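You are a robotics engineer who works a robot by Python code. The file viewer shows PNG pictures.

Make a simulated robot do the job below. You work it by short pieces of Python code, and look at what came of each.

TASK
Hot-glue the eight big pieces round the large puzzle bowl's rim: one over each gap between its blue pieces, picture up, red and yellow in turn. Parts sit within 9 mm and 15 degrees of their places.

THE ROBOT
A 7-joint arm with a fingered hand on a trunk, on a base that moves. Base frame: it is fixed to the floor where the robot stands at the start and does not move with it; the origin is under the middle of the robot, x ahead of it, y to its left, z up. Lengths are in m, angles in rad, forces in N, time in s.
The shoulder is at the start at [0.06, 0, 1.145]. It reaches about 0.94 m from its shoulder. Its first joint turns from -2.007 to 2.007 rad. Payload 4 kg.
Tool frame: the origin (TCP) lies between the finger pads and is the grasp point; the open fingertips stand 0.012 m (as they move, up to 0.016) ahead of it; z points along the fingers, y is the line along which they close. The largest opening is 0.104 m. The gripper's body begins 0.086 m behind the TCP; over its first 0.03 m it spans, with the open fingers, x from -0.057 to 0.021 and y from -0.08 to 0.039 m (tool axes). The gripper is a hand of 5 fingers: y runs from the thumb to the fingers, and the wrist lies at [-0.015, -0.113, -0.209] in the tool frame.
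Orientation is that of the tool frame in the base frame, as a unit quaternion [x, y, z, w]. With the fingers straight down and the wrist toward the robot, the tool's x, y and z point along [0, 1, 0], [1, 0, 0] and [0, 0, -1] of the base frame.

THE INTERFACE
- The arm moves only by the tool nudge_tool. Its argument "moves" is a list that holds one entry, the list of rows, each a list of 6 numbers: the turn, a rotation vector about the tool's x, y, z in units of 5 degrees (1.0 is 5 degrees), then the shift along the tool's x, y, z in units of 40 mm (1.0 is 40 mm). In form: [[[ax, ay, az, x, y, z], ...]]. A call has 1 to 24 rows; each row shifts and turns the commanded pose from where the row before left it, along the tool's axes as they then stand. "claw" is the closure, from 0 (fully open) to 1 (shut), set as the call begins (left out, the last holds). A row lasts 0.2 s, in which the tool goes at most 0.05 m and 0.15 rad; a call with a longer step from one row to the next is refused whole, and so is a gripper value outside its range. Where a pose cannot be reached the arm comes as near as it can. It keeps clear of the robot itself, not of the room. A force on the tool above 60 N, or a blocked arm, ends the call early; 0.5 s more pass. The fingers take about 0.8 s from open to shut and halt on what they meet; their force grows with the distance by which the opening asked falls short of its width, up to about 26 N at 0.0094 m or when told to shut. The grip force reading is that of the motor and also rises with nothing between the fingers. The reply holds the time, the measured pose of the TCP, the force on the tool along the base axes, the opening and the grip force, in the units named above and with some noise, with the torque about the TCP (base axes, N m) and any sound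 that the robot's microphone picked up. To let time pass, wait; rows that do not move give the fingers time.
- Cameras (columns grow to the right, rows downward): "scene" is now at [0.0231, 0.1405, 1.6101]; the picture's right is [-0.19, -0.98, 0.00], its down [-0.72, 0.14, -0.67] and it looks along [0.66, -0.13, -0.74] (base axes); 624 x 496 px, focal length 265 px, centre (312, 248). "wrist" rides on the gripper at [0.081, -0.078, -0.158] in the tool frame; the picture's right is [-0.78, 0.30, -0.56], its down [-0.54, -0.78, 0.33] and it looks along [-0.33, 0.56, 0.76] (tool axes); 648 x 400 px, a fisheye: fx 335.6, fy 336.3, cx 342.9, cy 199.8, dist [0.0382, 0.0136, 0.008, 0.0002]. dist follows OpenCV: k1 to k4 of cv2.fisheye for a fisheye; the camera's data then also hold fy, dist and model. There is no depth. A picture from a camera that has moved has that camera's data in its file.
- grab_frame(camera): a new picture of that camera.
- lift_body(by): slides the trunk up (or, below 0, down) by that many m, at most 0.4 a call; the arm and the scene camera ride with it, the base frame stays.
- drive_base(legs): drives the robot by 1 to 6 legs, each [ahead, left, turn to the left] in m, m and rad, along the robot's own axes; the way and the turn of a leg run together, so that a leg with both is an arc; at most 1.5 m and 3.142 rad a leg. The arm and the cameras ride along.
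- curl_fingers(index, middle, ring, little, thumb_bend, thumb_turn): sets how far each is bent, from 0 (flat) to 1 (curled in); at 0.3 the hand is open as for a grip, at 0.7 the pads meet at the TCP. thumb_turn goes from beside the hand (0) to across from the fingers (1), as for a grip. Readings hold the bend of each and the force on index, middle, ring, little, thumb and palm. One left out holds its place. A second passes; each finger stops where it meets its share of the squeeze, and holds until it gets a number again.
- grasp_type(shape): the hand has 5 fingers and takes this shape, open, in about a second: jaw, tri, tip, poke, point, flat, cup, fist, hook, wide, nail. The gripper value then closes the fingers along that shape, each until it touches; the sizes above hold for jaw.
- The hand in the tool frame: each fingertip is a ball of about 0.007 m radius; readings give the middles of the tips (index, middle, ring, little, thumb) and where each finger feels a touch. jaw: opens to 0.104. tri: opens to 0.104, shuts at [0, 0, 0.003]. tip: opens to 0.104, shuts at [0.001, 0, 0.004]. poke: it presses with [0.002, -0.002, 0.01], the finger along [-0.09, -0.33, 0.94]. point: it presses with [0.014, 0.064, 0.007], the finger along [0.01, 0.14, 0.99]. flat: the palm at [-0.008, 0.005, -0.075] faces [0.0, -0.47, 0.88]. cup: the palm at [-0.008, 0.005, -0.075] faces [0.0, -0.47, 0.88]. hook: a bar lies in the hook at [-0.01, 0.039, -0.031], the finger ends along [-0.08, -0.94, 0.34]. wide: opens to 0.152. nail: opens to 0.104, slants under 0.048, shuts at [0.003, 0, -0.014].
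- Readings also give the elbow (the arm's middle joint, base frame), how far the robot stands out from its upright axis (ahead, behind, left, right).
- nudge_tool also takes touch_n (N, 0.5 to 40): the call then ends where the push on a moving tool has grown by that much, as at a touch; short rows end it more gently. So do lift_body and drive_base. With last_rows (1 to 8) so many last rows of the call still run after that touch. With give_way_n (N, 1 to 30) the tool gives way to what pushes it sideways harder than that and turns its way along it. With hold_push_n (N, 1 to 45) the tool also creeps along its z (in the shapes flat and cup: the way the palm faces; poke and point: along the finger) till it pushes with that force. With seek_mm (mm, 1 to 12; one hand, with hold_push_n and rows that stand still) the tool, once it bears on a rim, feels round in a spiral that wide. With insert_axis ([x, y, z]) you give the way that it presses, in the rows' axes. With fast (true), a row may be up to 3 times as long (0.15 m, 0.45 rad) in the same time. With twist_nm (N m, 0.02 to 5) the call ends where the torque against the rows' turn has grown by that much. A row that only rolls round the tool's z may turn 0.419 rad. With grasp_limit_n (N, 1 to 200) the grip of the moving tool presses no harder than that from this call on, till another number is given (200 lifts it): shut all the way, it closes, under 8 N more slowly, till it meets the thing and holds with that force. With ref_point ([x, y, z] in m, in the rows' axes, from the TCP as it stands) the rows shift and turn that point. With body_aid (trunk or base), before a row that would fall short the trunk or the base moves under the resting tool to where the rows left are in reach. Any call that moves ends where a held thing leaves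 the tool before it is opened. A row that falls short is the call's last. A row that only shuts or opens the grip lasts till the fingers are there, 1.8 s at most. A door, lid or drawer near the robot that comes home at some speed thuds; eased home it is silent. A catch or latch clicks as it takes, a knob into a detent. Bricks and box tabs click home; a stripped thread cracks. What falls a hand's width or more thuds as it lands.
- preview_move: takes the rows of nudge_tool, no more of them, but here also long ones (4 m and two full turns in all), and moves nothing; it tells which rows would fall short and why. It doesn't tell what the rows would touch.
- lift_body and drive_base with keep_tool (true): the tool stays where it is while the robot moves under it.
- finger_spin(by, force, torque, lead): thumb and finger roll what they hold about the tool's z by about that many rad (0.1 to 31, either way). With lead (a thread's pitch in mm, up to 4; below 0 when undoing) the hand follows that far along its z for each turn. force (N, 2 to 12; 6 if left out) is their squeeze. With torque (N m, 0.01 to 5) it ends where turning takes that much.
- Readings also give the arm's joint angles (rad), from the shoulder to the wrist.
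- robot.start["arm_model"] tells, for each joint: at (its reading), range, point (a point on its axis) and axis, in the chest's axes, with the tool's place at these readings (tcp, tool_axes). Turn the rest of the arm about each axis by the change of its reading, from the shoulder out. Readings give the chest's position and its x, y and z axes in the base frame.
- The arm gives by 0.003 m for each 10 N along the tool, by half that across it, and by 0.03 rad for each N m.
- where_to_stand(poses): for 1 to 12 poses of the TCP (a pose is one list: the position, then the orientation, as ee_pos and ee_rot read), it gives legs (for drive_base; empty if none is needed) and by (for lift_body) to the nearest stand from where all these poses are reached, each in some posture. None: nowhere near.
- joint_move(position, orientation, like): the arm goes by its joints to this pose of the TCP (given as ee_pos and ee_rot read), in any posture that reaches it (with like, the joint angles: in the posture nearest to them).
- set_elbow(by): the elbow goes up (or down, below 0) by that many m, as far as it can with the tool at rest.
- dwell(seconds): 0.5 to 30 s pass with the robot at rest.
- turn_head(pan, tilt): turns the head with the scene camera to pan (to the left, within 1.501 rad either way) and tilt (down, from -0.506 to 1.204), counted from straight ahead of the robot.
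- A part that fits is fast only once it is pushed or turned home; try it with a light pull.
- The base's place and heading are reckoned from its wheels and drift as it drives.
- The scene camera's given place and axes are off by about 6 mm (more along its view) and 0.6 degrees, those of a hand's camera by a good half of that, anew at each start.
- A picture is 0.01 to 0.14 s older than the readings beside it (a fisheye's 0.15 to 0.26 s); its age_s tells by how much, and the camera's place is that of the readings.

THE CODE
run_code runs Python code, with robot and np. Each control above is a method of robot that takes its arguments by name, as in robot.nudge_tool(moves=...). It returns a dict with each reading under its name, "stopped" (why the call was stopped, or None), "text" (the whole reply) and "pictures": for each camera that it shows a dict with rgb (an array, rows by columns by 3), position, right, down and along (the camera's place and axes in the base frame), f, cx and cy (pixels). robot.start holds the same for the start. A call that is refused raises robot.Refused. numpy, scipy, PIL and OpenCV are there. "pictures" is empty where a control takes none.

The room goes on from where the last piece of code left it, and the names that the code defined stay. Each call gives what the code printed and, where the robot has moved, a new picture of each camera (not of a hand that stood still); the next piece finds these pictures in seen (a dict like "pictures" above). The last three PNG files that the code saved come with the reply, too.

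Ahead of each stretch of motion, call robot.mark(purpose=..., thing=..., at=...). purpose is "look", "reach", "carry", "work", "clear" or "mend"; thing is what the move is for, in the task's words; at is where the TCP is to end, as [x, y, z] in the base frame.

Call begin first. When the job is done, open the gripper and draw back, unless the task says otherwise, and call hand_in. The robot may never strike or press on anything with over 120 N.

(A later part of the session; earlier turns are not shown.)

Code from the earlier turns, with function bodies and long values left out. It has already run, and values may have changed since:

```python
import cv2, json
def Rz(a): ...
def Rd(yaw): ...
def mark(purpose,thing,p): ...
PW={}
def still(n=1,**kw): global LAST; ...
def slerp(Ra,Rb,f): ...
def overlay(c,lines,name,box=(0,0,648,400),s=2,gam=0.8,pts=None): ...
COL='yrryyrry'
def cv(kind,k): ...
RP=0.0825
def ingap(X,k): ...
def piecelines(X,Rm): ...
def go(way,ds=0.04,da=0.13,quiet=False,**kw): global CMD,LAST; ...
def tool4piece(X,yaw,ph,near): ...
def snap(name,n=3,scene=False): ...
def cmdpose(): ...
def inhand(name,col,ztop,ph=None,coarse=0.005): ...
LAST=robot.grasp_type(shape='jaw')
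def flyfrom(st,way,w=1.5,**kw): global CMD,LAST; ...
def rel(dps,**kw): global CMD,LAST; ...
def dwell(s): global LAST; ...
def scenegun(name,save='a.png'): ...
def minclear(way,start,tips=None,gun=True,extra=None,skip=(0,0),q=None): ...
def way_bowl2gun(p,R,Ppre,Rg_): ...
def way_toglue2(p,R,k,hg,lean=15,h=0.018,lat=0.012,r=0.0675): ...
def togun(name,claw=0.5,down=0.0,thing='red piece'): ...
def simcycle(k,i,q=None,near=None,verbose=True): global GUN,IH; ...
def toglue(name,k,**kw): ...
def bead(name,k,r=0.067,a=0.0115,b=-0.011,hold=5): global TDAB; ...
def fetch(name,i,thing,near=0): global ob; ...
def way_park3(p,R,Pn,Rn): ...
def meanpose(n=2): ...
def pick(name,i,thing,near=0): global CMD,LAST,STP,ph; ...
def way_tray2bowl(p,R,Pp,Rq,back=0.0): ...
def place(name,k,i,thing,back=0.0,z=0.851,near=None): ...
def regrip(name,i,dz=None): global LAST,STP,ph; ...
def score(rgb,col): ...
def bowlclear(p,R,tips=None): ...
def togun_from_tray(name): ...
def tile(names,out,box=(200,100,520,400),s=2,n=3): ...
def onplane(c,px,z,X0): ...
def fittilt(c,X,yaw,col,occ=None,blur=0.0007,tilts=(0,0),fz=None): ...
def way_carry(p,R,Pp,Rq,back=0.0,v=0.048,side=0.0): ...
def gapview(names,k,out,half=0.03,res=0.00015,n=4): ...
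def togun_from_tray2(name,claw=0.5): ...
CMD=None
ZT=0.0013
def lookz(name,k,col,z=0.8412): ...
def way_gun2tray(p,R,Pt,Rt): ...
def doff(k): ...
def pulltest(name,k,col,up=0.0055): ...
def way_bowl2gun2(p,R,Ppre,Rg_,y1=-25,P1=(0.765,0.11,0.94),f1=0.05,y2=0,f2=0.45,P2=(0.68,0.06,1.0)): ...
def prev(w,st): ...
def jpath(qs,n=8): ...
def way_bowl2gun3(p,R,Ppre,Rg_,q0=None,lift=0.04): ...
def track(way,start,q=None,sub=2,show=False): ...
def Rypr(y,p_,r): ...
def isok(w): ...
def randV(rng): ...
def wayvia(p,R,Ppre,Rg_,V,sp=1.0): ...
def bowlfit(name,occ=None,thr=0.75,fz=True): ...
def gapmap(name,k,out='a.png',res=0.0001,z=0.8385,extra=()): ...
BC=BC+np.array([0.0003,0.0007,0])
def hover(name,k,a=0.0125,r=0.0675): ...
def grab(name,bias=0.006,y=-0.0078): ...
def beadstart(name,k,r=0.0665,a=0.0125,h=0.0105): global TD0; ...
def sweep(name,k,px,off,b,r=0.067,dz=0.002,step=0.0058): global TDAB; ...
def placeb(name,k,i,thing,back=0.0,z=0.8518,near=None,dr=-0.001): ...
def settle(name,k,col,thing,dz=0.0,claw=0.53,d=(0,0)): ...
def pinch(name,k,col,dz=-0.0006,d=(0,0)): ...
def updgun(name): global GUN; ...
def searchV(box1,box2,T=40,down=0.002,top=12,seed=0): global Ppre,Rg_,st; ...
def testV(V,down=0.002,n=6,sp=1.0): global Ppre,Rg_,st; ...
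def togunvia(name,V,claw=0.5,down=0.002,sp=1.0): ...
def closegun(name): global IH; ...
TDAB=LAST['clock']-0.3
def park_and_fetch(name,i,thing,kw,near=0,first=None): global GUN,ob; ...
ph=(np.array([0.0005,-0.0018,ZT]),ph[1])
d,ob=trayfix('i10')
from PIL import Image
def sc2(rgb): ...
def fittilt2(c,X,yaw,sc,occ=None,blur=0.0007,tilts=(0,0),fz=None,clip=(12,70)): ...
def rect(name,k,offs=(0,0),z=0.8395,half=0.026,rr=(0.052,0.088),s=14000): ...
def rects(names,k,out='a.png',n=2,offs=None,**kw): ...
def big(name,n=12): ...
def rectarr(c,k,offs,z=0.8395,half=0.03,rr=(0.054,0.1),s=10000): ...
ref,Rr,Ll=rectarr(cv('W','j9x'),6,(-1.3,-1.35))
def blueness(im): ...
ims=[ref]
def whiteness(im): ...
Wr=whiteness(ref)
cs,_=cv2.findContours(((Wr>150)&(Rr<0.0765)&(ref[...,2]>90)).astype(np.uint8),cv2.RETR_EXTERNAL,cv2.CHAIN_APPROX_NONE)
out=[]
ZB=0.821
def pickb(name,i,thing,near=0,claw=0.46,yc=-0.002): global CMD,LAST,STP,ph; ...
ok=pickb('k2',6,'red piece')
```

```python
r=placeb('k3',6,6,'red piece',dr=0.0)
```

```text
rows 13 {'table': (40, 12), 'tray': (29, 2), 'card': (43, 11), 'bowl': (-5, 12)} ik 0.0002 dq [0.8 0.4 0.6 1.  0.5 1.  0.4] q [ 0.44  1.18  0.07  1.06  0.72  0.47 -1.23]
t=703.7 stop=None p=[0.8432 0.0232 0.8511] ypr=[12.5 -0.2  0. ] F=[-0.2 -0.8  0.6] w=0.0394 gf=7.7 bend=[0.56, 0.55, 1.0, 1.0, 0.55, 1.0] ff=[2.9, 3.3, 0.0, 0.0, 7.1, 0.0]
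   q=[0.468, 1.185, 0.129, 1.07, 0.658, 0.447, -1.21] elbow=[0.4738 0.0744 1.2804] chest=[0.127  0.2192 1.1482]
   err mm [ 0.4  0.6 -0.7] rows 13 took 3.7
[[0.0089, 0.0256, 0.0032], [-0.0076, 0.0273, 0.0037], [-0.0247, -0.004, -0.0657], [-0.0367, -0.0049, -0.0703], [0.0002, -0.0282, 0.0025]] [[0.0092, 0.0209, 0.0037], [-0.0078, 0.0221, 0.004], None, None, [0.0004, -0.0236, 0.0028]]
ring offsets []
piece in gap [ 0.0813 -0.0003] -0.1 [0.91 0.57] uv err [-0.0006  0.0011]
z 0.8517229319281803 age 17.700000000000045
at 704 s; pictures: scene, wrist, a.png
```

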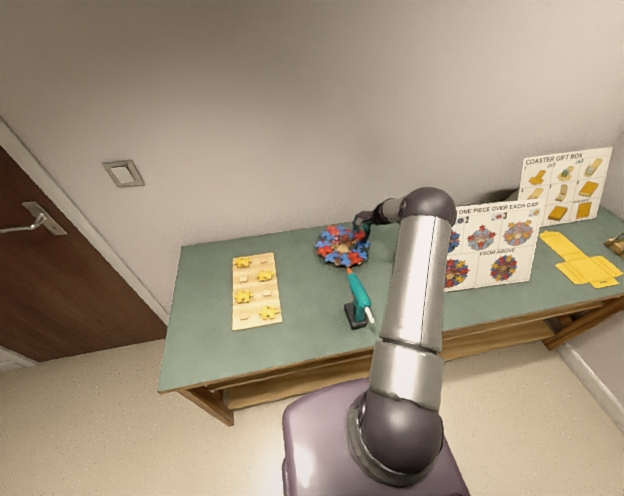

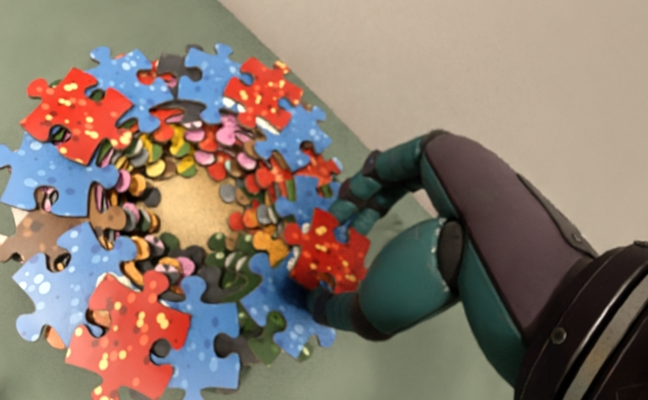

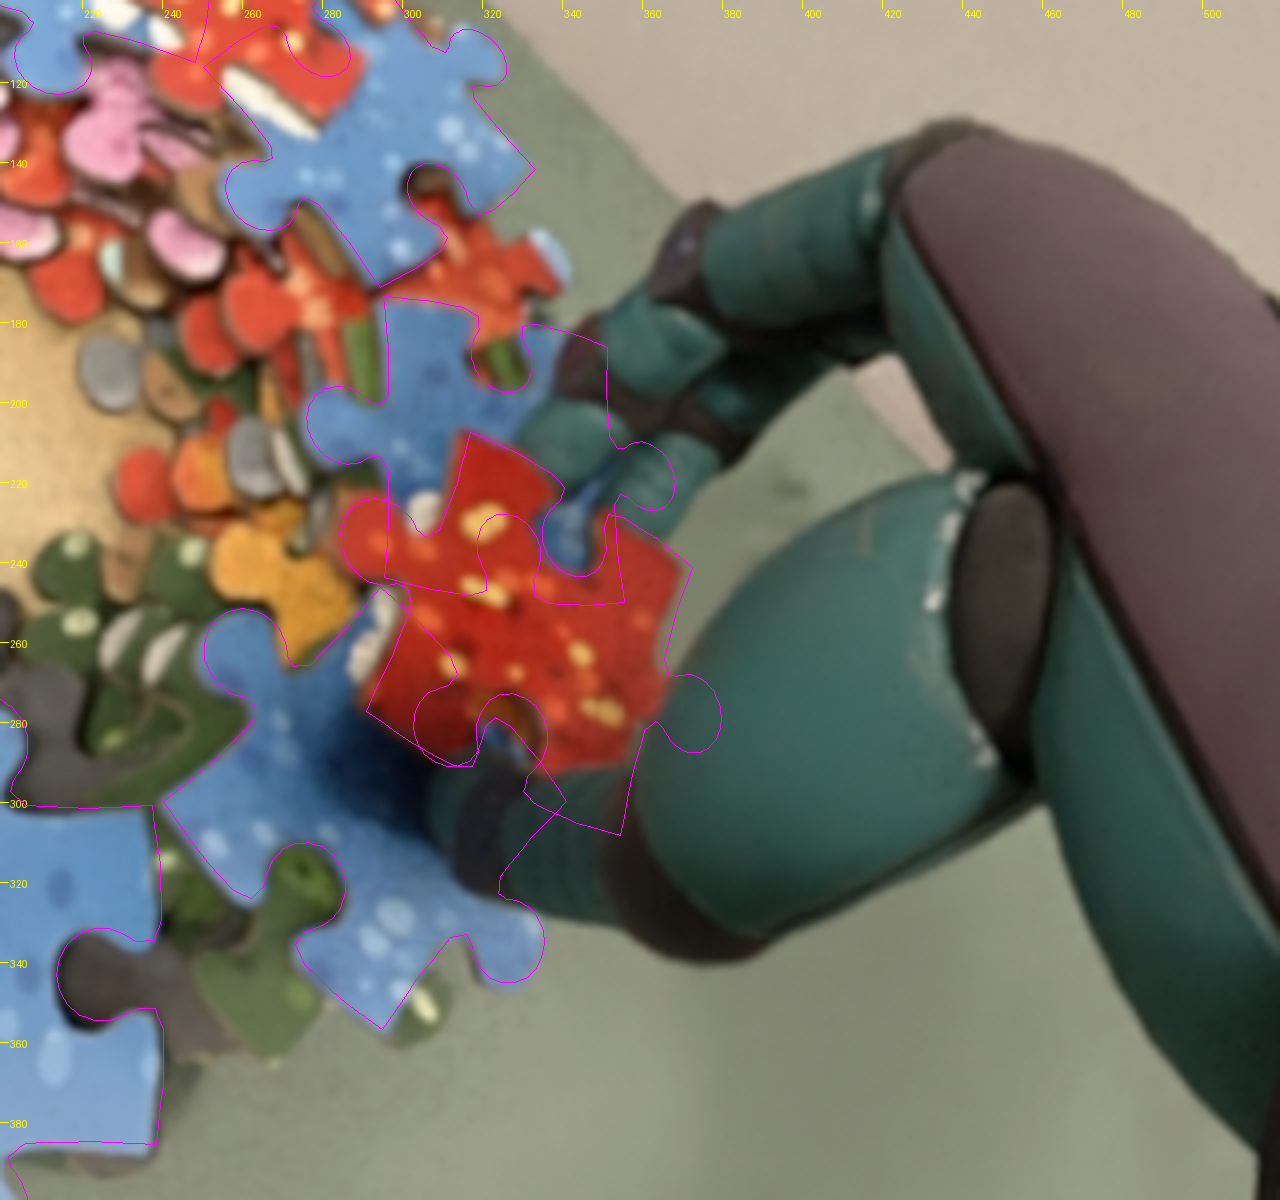

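```python
r=settle('k4',6,'r','red piece')
g=ingap(r[0],6) if r else None
if r and abs(g[0]-RP)<0.005 and abs(g[1])<0.004:
    r=pinch('k5',6,'r',dz=-0.0006)
```

```text
t=705.3 stop=None p=[0.8431 0.0233 0.8511] ypr=[12.5 -0.2  0. ] F=[-0.1 -0.1 -0.1] w=0.048 gf=0.0 bend=[0.51, 0.51, 0.96, 0.96, 0.53, 1.0] ff=[0.0, 0.0, 0.1, 0.0, 0.0, 0.0]
   q=[0.468, 1.185, 0.129, 1.07, 0.658, 0.447, -1.21] elbow=[0.4738 0.0744 1.2804] chest=[0.127  0.2192 1.1482]
age 19.299999999999955 [[0.0095, 0.0309, 0.0036], [-0.0089, 0.0313, 0.0039], [-0.0252, -0.0074, -0.0576], [-0.0356, -0.0074, -0.062], [-0.0001, -0.0328, 0.0025]]
ring offsets []
piece in gap [ 0.0813 -0.0002] -0.1 [0.89 0.72] uv err [-0.0005  0.0011]
in tool [ 0.0017 -0.0027  0.0105]
t=706.8 stop=None p=[0.8437 0.0228 0.8528] ypr=[12.5 -0.2  0.1] F=[ 0.1 -0.2  1.7] w=0.0268 gf=7.7 bend=[0.59, 0.57, 0.97, 0.98, 0.6, 1.0] ff=[3.5, 5.3, 0.0, 0.0, 7.9, 0.0]
   q=[0.468, 1.183, 0.129, 1.07, 0.658, 0.447, -1.21] elbow=[0.4732 0.0709 1.2826] chest=[0.1267 0.2193 1.1482]
age 20.799999999999955 [[0.0096, 0.0198, 0.0043], [-0.0087, 0.0239, 0.0038], [-0.0243, -0.0073, -0.0589], [-0.0363, -0.0074, -0.0638], [-0.0003, -0.0222, 0.0048]] [[0.0101, 0.0211, 0.0114], [-0.0053, 0.0225, 0.0123], None, None, [-0.0058, -0.0254, 0.0118]]
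ring offsets []
piece in gap [0.0811 0.    ] 0.4 [0.92 0.57] uv err [-0.0003  0.0014]
[0.8422 0.0241 0.8534]
at 707 s; pictures: scene, wrist, a.png
```

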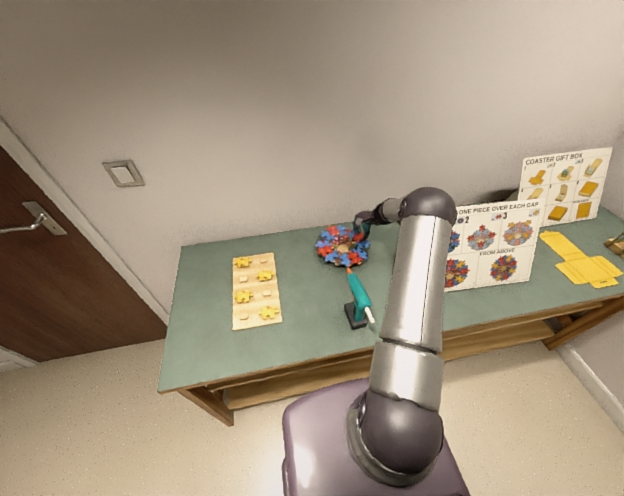

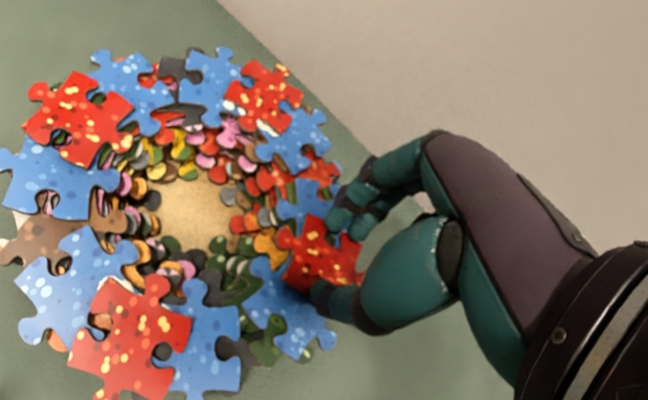

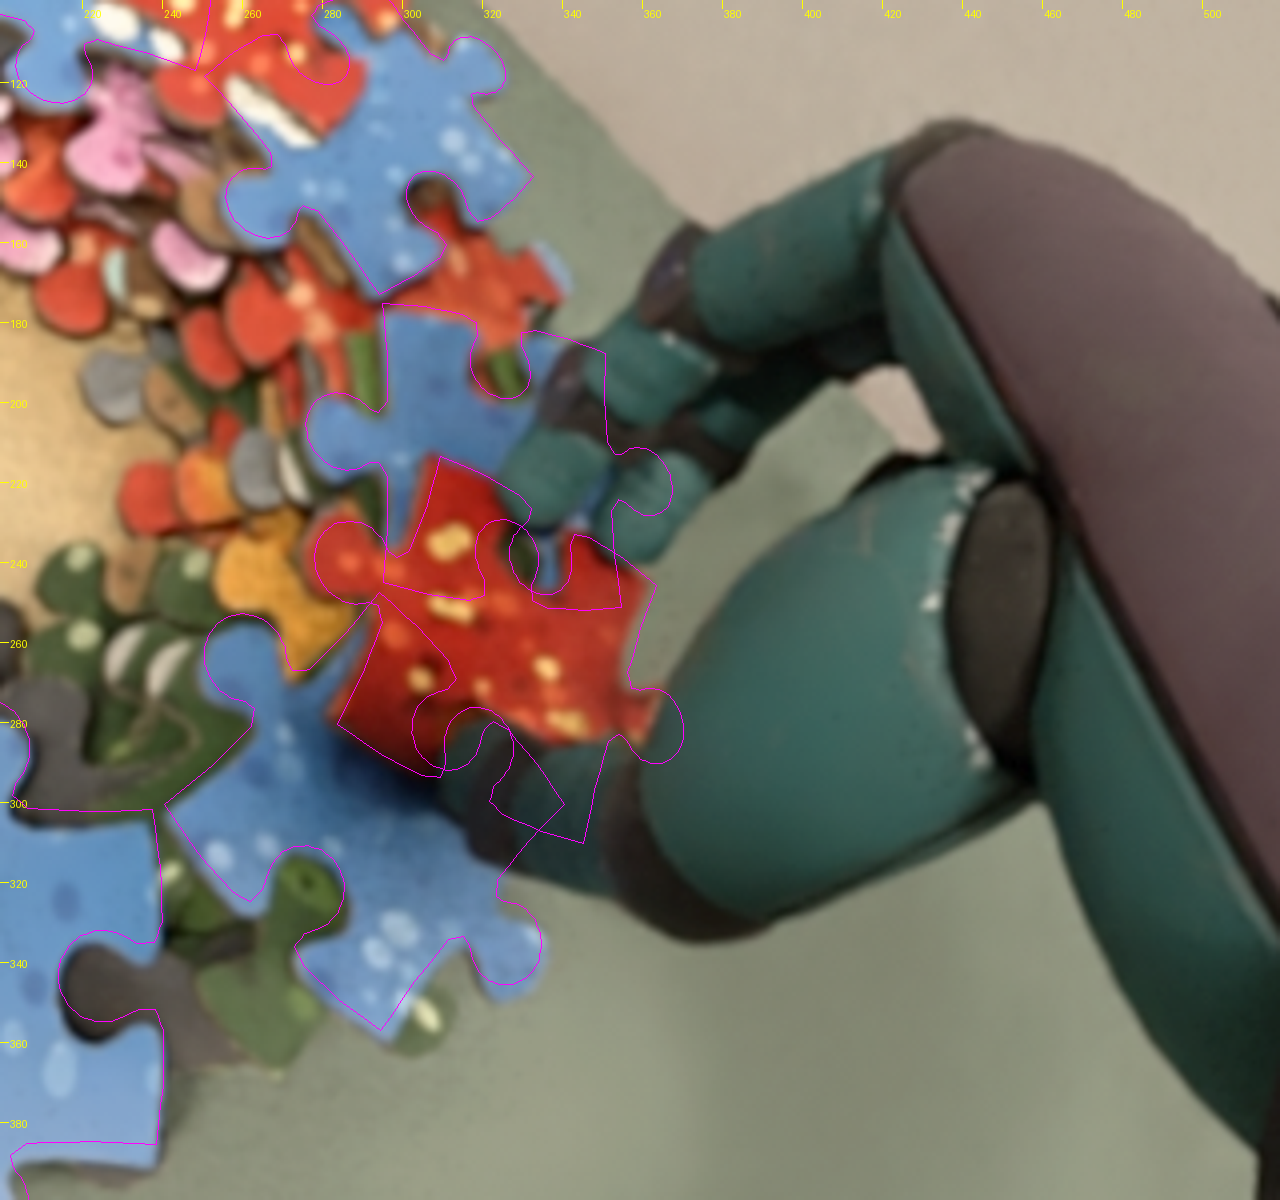

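```python
rel([[0,0,-0.0014]]); print('age',LAST['clock']-TDAB,LAST['fingertips'],LAST.get('touch'))
r=lookz('k6',6,'r')
```

```text
t=707.2 stop=None p=[0.8439 0.0228 0.8527] ypr=[12.5 -0.2 -0.1] F=[-0.7  0.5  4.1] w=0.0267 gf=7.6 bend=[0.6, 0.57, 1.0, 1.0, 0.6, 1.0] ff=[4.1, 5.5, 0.0, 0.1, 8.1, 0.0]
   q=[0.469, 1.185, 0.131, 1.07, 0.66, 0.445, -1.211] elbow=[0.4707 0.0717 1.2831] chest=[0.1265 0.2193 1.1482]
age 21.200000000000045 [[0.0096, 0.0198, 0.0043], [-0.0087, 0.0239, 0.0038], [-0.0249, -0.0075, -0.0623], [-0.0362, -0.0071, -0.0671], [-0.0003, -0.023, 0.0035]] [[0.0107, 0.0212, 0.0118], [-0.0057, 0.0214, 0.0108], None, None, [-0.006, -0.0249, 0.0125]]
ring offsets []
piece in gap [0.0814 0.0002] 1.2 [0.92 0.58] uv err [-0.0001  0.0011]
at 707 s; pictures: scene, wrist, a.png
```

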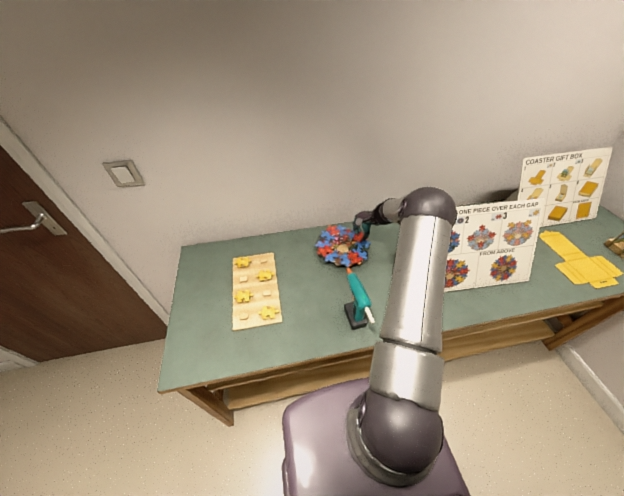

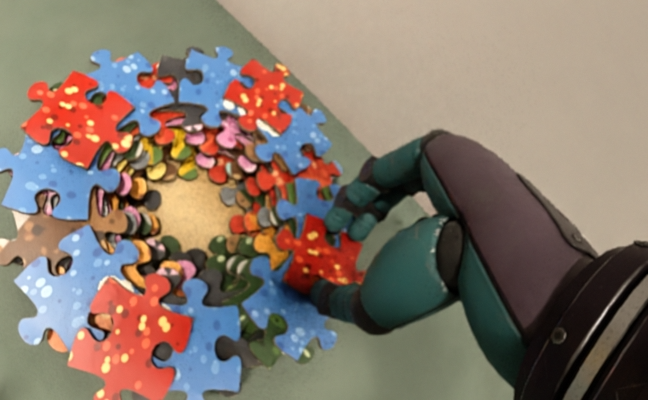

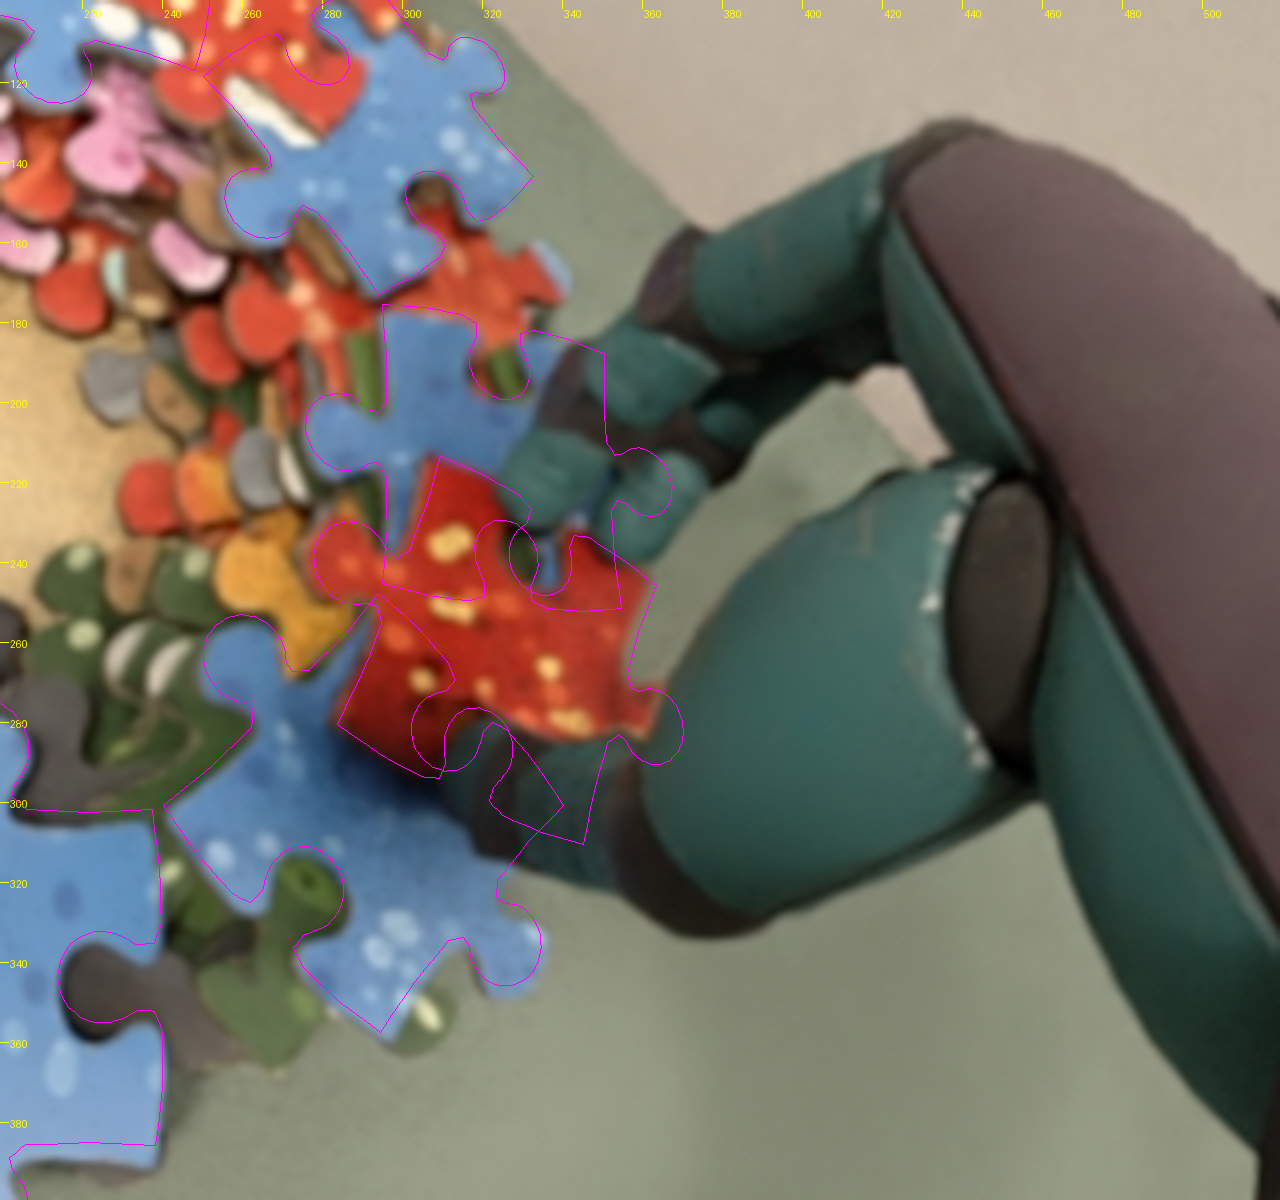

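```python
dwell(25)
snap('k6b',4)
r=pulltest('k7',6,'r')
print(bowlfit('k6b'),bowlfit('k7'))
tile(['k6b','k7'],'b.png',box=(220,160,400,370),s=4,n=2)
```

```text
t=732.2 stop=None p=[0.8439 0.0228 0.8526] ypr=[12.5 -0.3  0. ] F=[0.4 1.1 3.5] w=0.0267 gf=7.1 bend=[0.6, 0.57, 1.0, 1.0, 0.6, 1.0] ff=[4.0, 5.6, 0.1, 0.0, 8.2, 0.0]
   q=[0.469, 1.185, 0.131, 1.07, 0.66, 0.445, -1.211] elbow=[0.4707 0.0717 1.2831] chest=[0.1265 0.2193 1.1482]
t=733.7 stop=None p=[0.8435 0.0234 0.8544] ypr=[12.5 -0.1 -0.1] F=[-0.5  0.2  0.4] w=0.0262 gf=7.6 bend=[0.6, 0.57, 1.0, 1.0, 0.6, 1.0] ff=[3.2, 5.0, 0.1, 0.1, 7.7, 0.1]
   q=[0.466, 1.176, 0.126, 1.072, 0.656, 0.452, -1.204] elbow=[0.4719 0.0723 1.2828] chest=[0.127  0.2192 1.1482]
[[0.0096, 0.0198, 0.0043], [-0.0087, 0.0239, 0.0038], [-0.0249, -0.0046, -0.0651], [-0.0363, -0.0059, -0.071], [-0.0003, -0.023, 0.0035]] [[0.0122, 0.0206, 0.0121], [-0.0062, 0.0217, 0.0123], None, None, [-0.0072, -0.0248, 0.0103]]
ring offsets []
piece in gap [0.0833 0.0003] 2.1 [0.92 0.6 ] uv err [ 0.0005 -0.0007]
[0.8421 0.0228 0.8547]
k6b n 0 bowl dx,dy,dphi,dz [0. 0. 0. 0.] rms 0.0
k7 n 0 bowl dx,dy,dphi,dz [0. 0. 0. 0.] rms 0.0
[0. 0. 0. 0.] [0. 0. 0. 0.]
at 734 s; pictures: scene, wrist, a.png, b.png
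```

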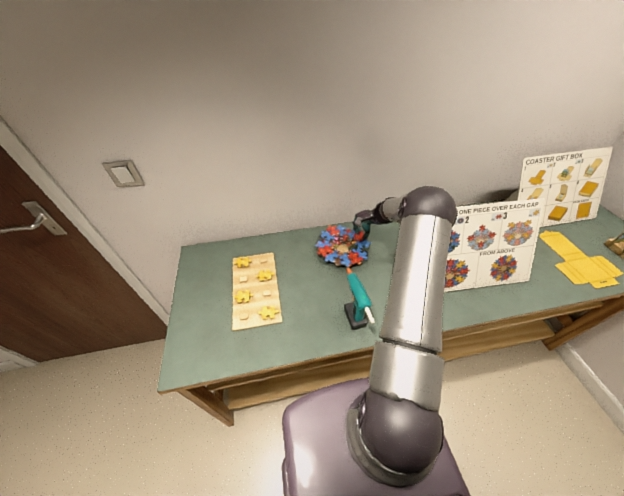

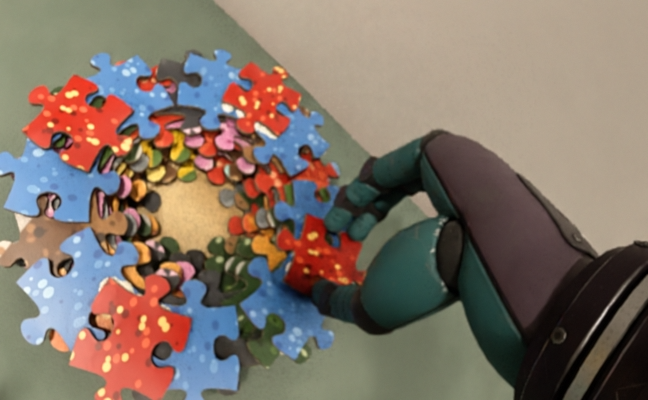

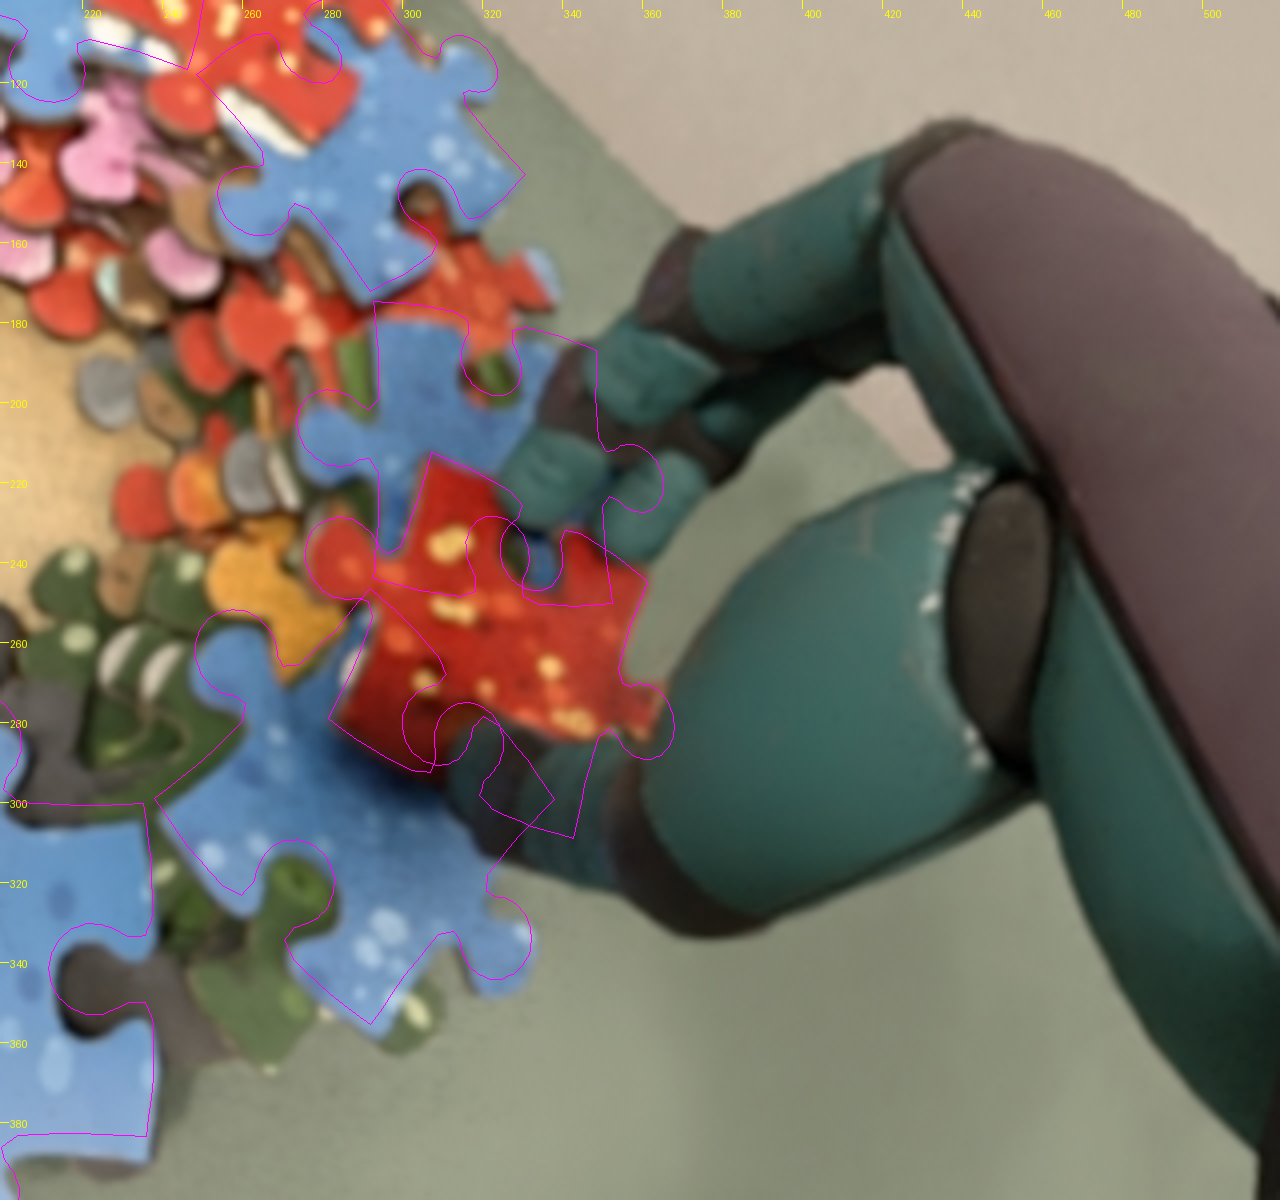

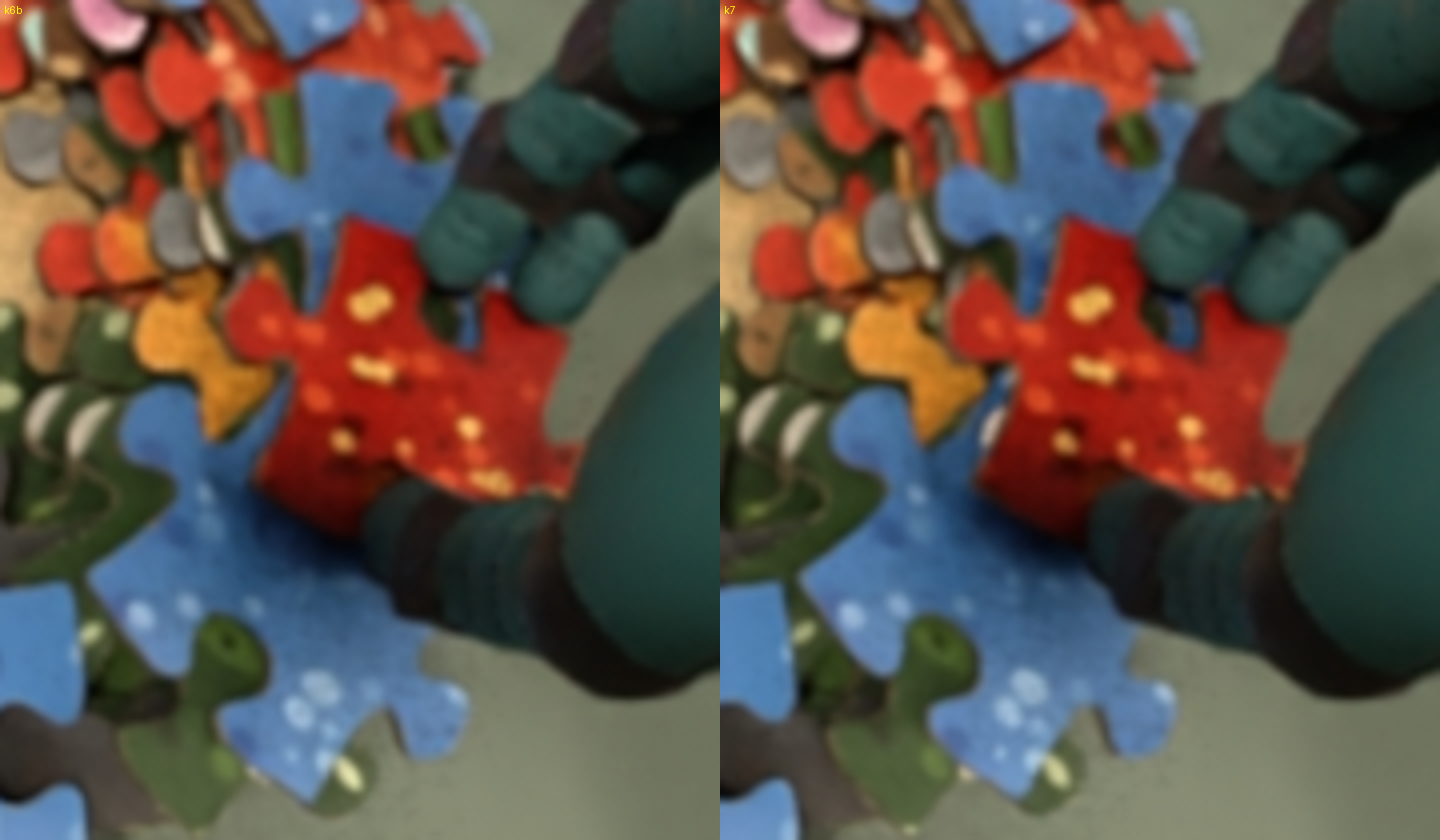

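```python
p,R=st=cmdpose()
def about(p,R,a,dz=0,C=None):
    C=BC if C is None else C
    return (np.r_[C[:2],0]+Rz(a)@(p-np.r_[C[:2],0])+[0,0,dz],Rz(a)@R)
w=[about(p,R,-1,0.004)+(0.004,)]+[about(p,R,a,0.0045)+(0.02,0.11) for a in(-10,-20,-30,-40)]+[about(p,R,-44.5,0.003)+(0.01,0.08),about(p,R,-44.5,-0.0015)+(0.003,)]
minclear(w,st); print(isok(w),p,w[-1][0])
```

```text
rows 12 {'table': (41, 11), 'card': (44, 0), 'bowl': (-4, 11)} ik 0.0002 dq [0.5 0.2 0.6 0.4 0.3 0.4 0.5] q [ 0.01  1.04 -0.4   1.48  0.97  0.09 -0.5 ]
True [0.8432 0.023  0.8549] [0.78   0.0289 0.8535]
at 734 s; pictures: scene, wrist
```

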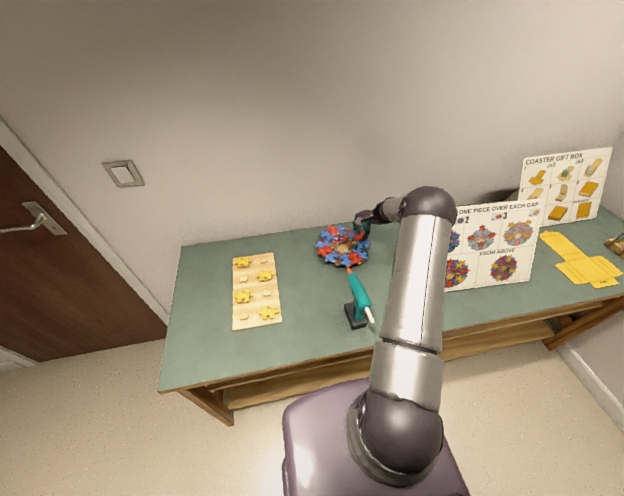

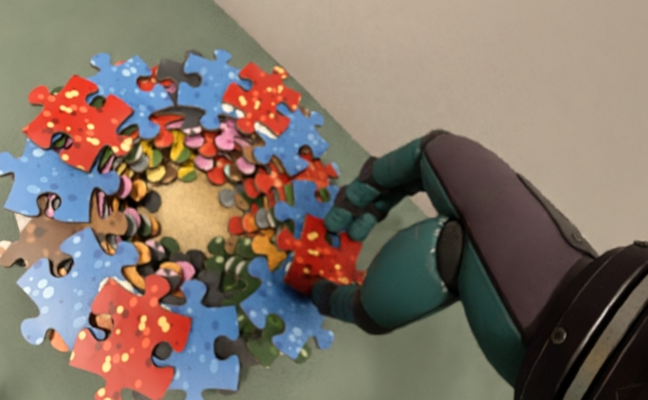

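```python
mark('mend','red piece',w[-1][0])
rel([[0,0,0.002]]*2+[[0,0,0]]*3); print(LAST['fingertips'],LAST.get('touch'))
snap('k8',6); print(PW['k8'][0])
tile(['k6b','k8'],'b.png',box=(220,160,400,370),s=4,n=2)
```

```text
t=734.8 stop=None p=[0.8437 0.0236 0.8587] ypr=[12.5 -0.1 -0.1] F=[-0.1  0.2  0.3] w=0.0262 gf=7.3 bend=[0.6, 0.57, 1.0, 1.0, 0.6, 1.0] ff=[3.2, 5.0, 0.0, 0.1, 7.7, 0.1]
   q=[0.464, 1.169, 0.122, 1.073, 0.654, 0.456, -1.197] elbow=[0.4702 0.0729 1.2876] chest=[0.127  0.2192 1.1482]
[[0.0096, 0.0198, 0.0043], [-0.0087, 0.0239, 0.0038], [-0.0249, -0.0046, -0.0651], [-0.0363, -0.0059, -0.071], [-0.0003, -0.023, 0.0035]] [[0.0118, 0.0215, 0.0122], [-0.0055, 0.0219, 0.0124], None, None, [-0.0076, -0.0252, 0.0112]]
[0.8431 0.0242 0.8583]
at 735 s; pictures: scene, wrist, b.png
```

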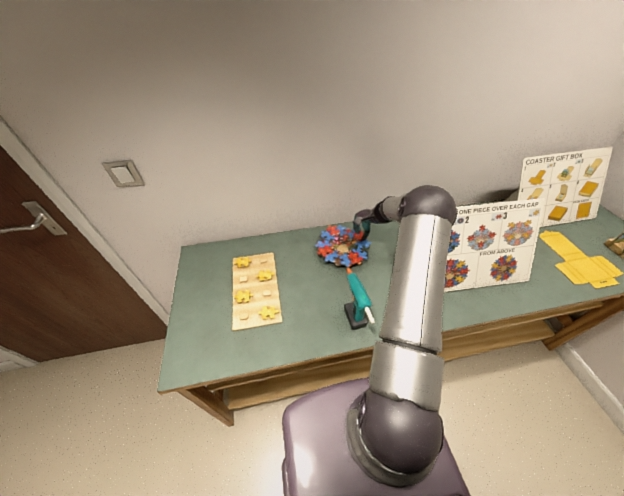

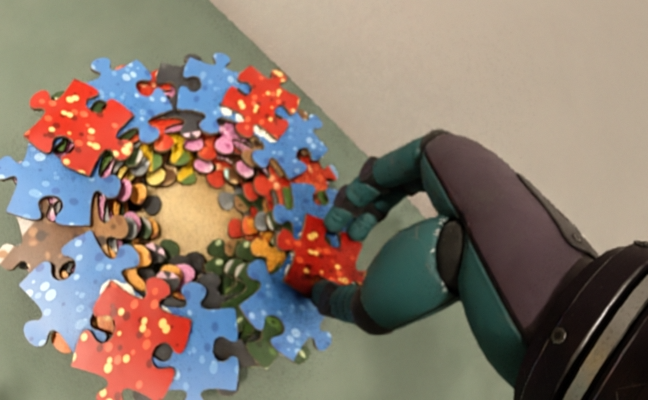

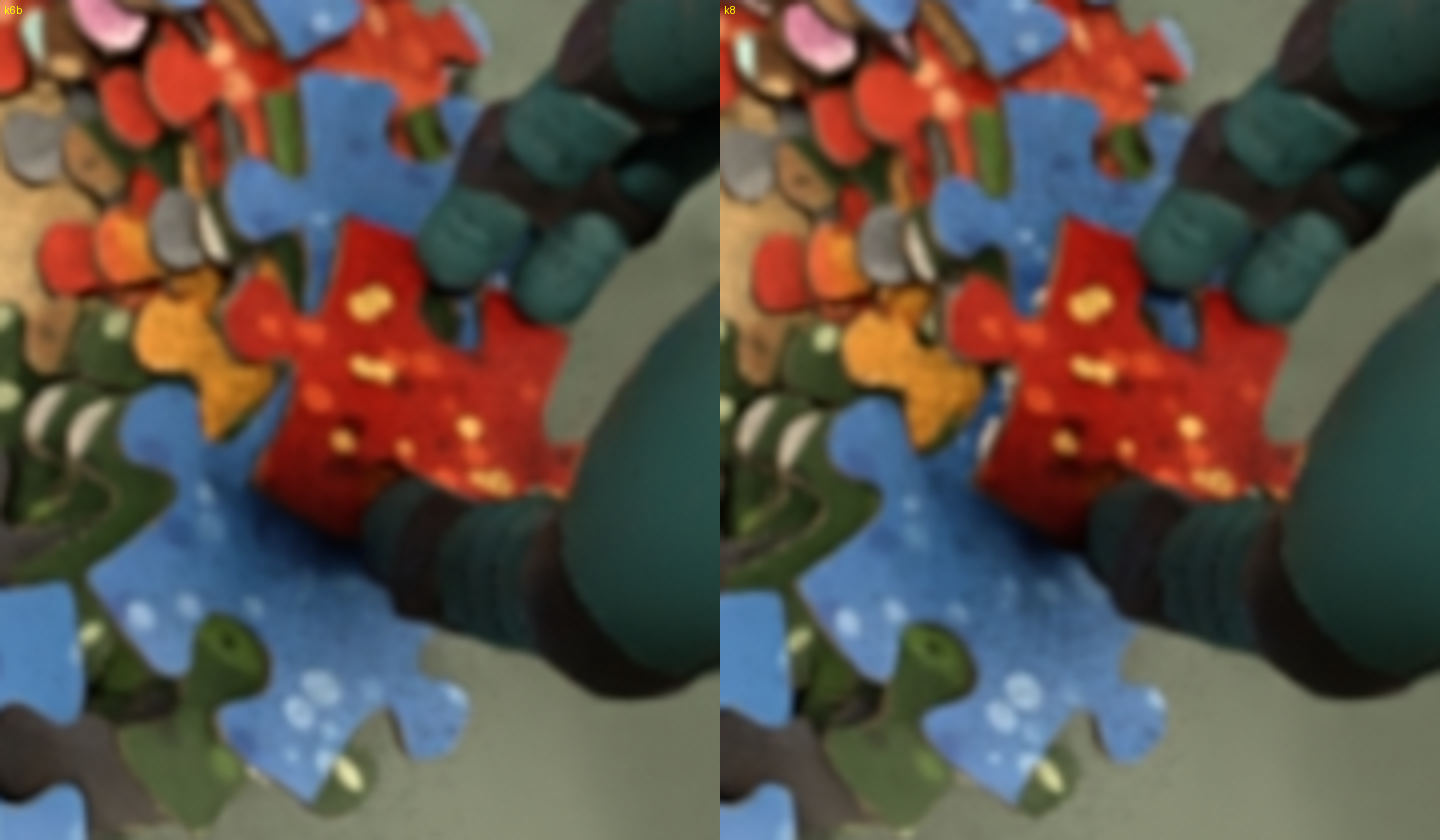

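```python
p,R=st=(PW['k8'][0],cmdpose()[1])
w=[about(p,R,a,0.001)+(0.02,0.12) for a in(-10,-20,-30,-40)]+[about(p,R,-44.5,-0.0005)+(0.01,0.08),about(p,R,-44.5,0.8538-p[2])+(0.003,)]
mark('mend','red piece',w[-1][0])
flyfrom(st,w); print(LAST['fingertips'],LAST.get('touch'))
r=lookz('k9',5,'r'); print(PW['k9'][0])
rects(['k9'],6,out='b.png',offs=[(0,0)],half=0.035,rr=(0.045,0.095))
```

```text
t=737.7 stop=None p=[0.7797 0.0292 0.854 ] ypr=[-32.    0.   -0.4] F=[ 0.6 -0.7  0.2] w=0.0262 gf=7.5 bend=[0.6, 0.57, 1.0, 1.0, 0.6, 1.0] ff=[2.8, 5.0, 0.1, 0.1, 7.5, 0.0]
   q=[0.019, 1.037, -0.386, 1.482, 0.96, 0.086, -0.503] elbow=[0.4838 0.2112 1.3249] chest=[0.1272 0.2189 1.149 ]
   err mm [-1.1 -0.6  0.2] rows 10 took 2.9
[[0.0096, 0.0198, 0.0043], [-0.0087, 0.0239, 0.0038], [-0.0249, -0.0046, -0.0651], [-0.0363, -0.0059, -0.071], [-0.0003, -0.023, 0.0035]] [[0.0117, 0.0209, 0.0119], [-0.0068, 0.0212, 0.012], None, None, [-0.0071, -0.0252, 0.0111]]
ring offsets [[7.0, -1.3, -2.0, 0.4, 0.9]]
piece in gap [0.0834 0.002 ] 2.7 [0.91 0.63] uv err [ 0.0013 -0.0018]
[0.78   0.0281 0.8537]
at 738 s; pictures: scene, wrist, a.png, b.png
```

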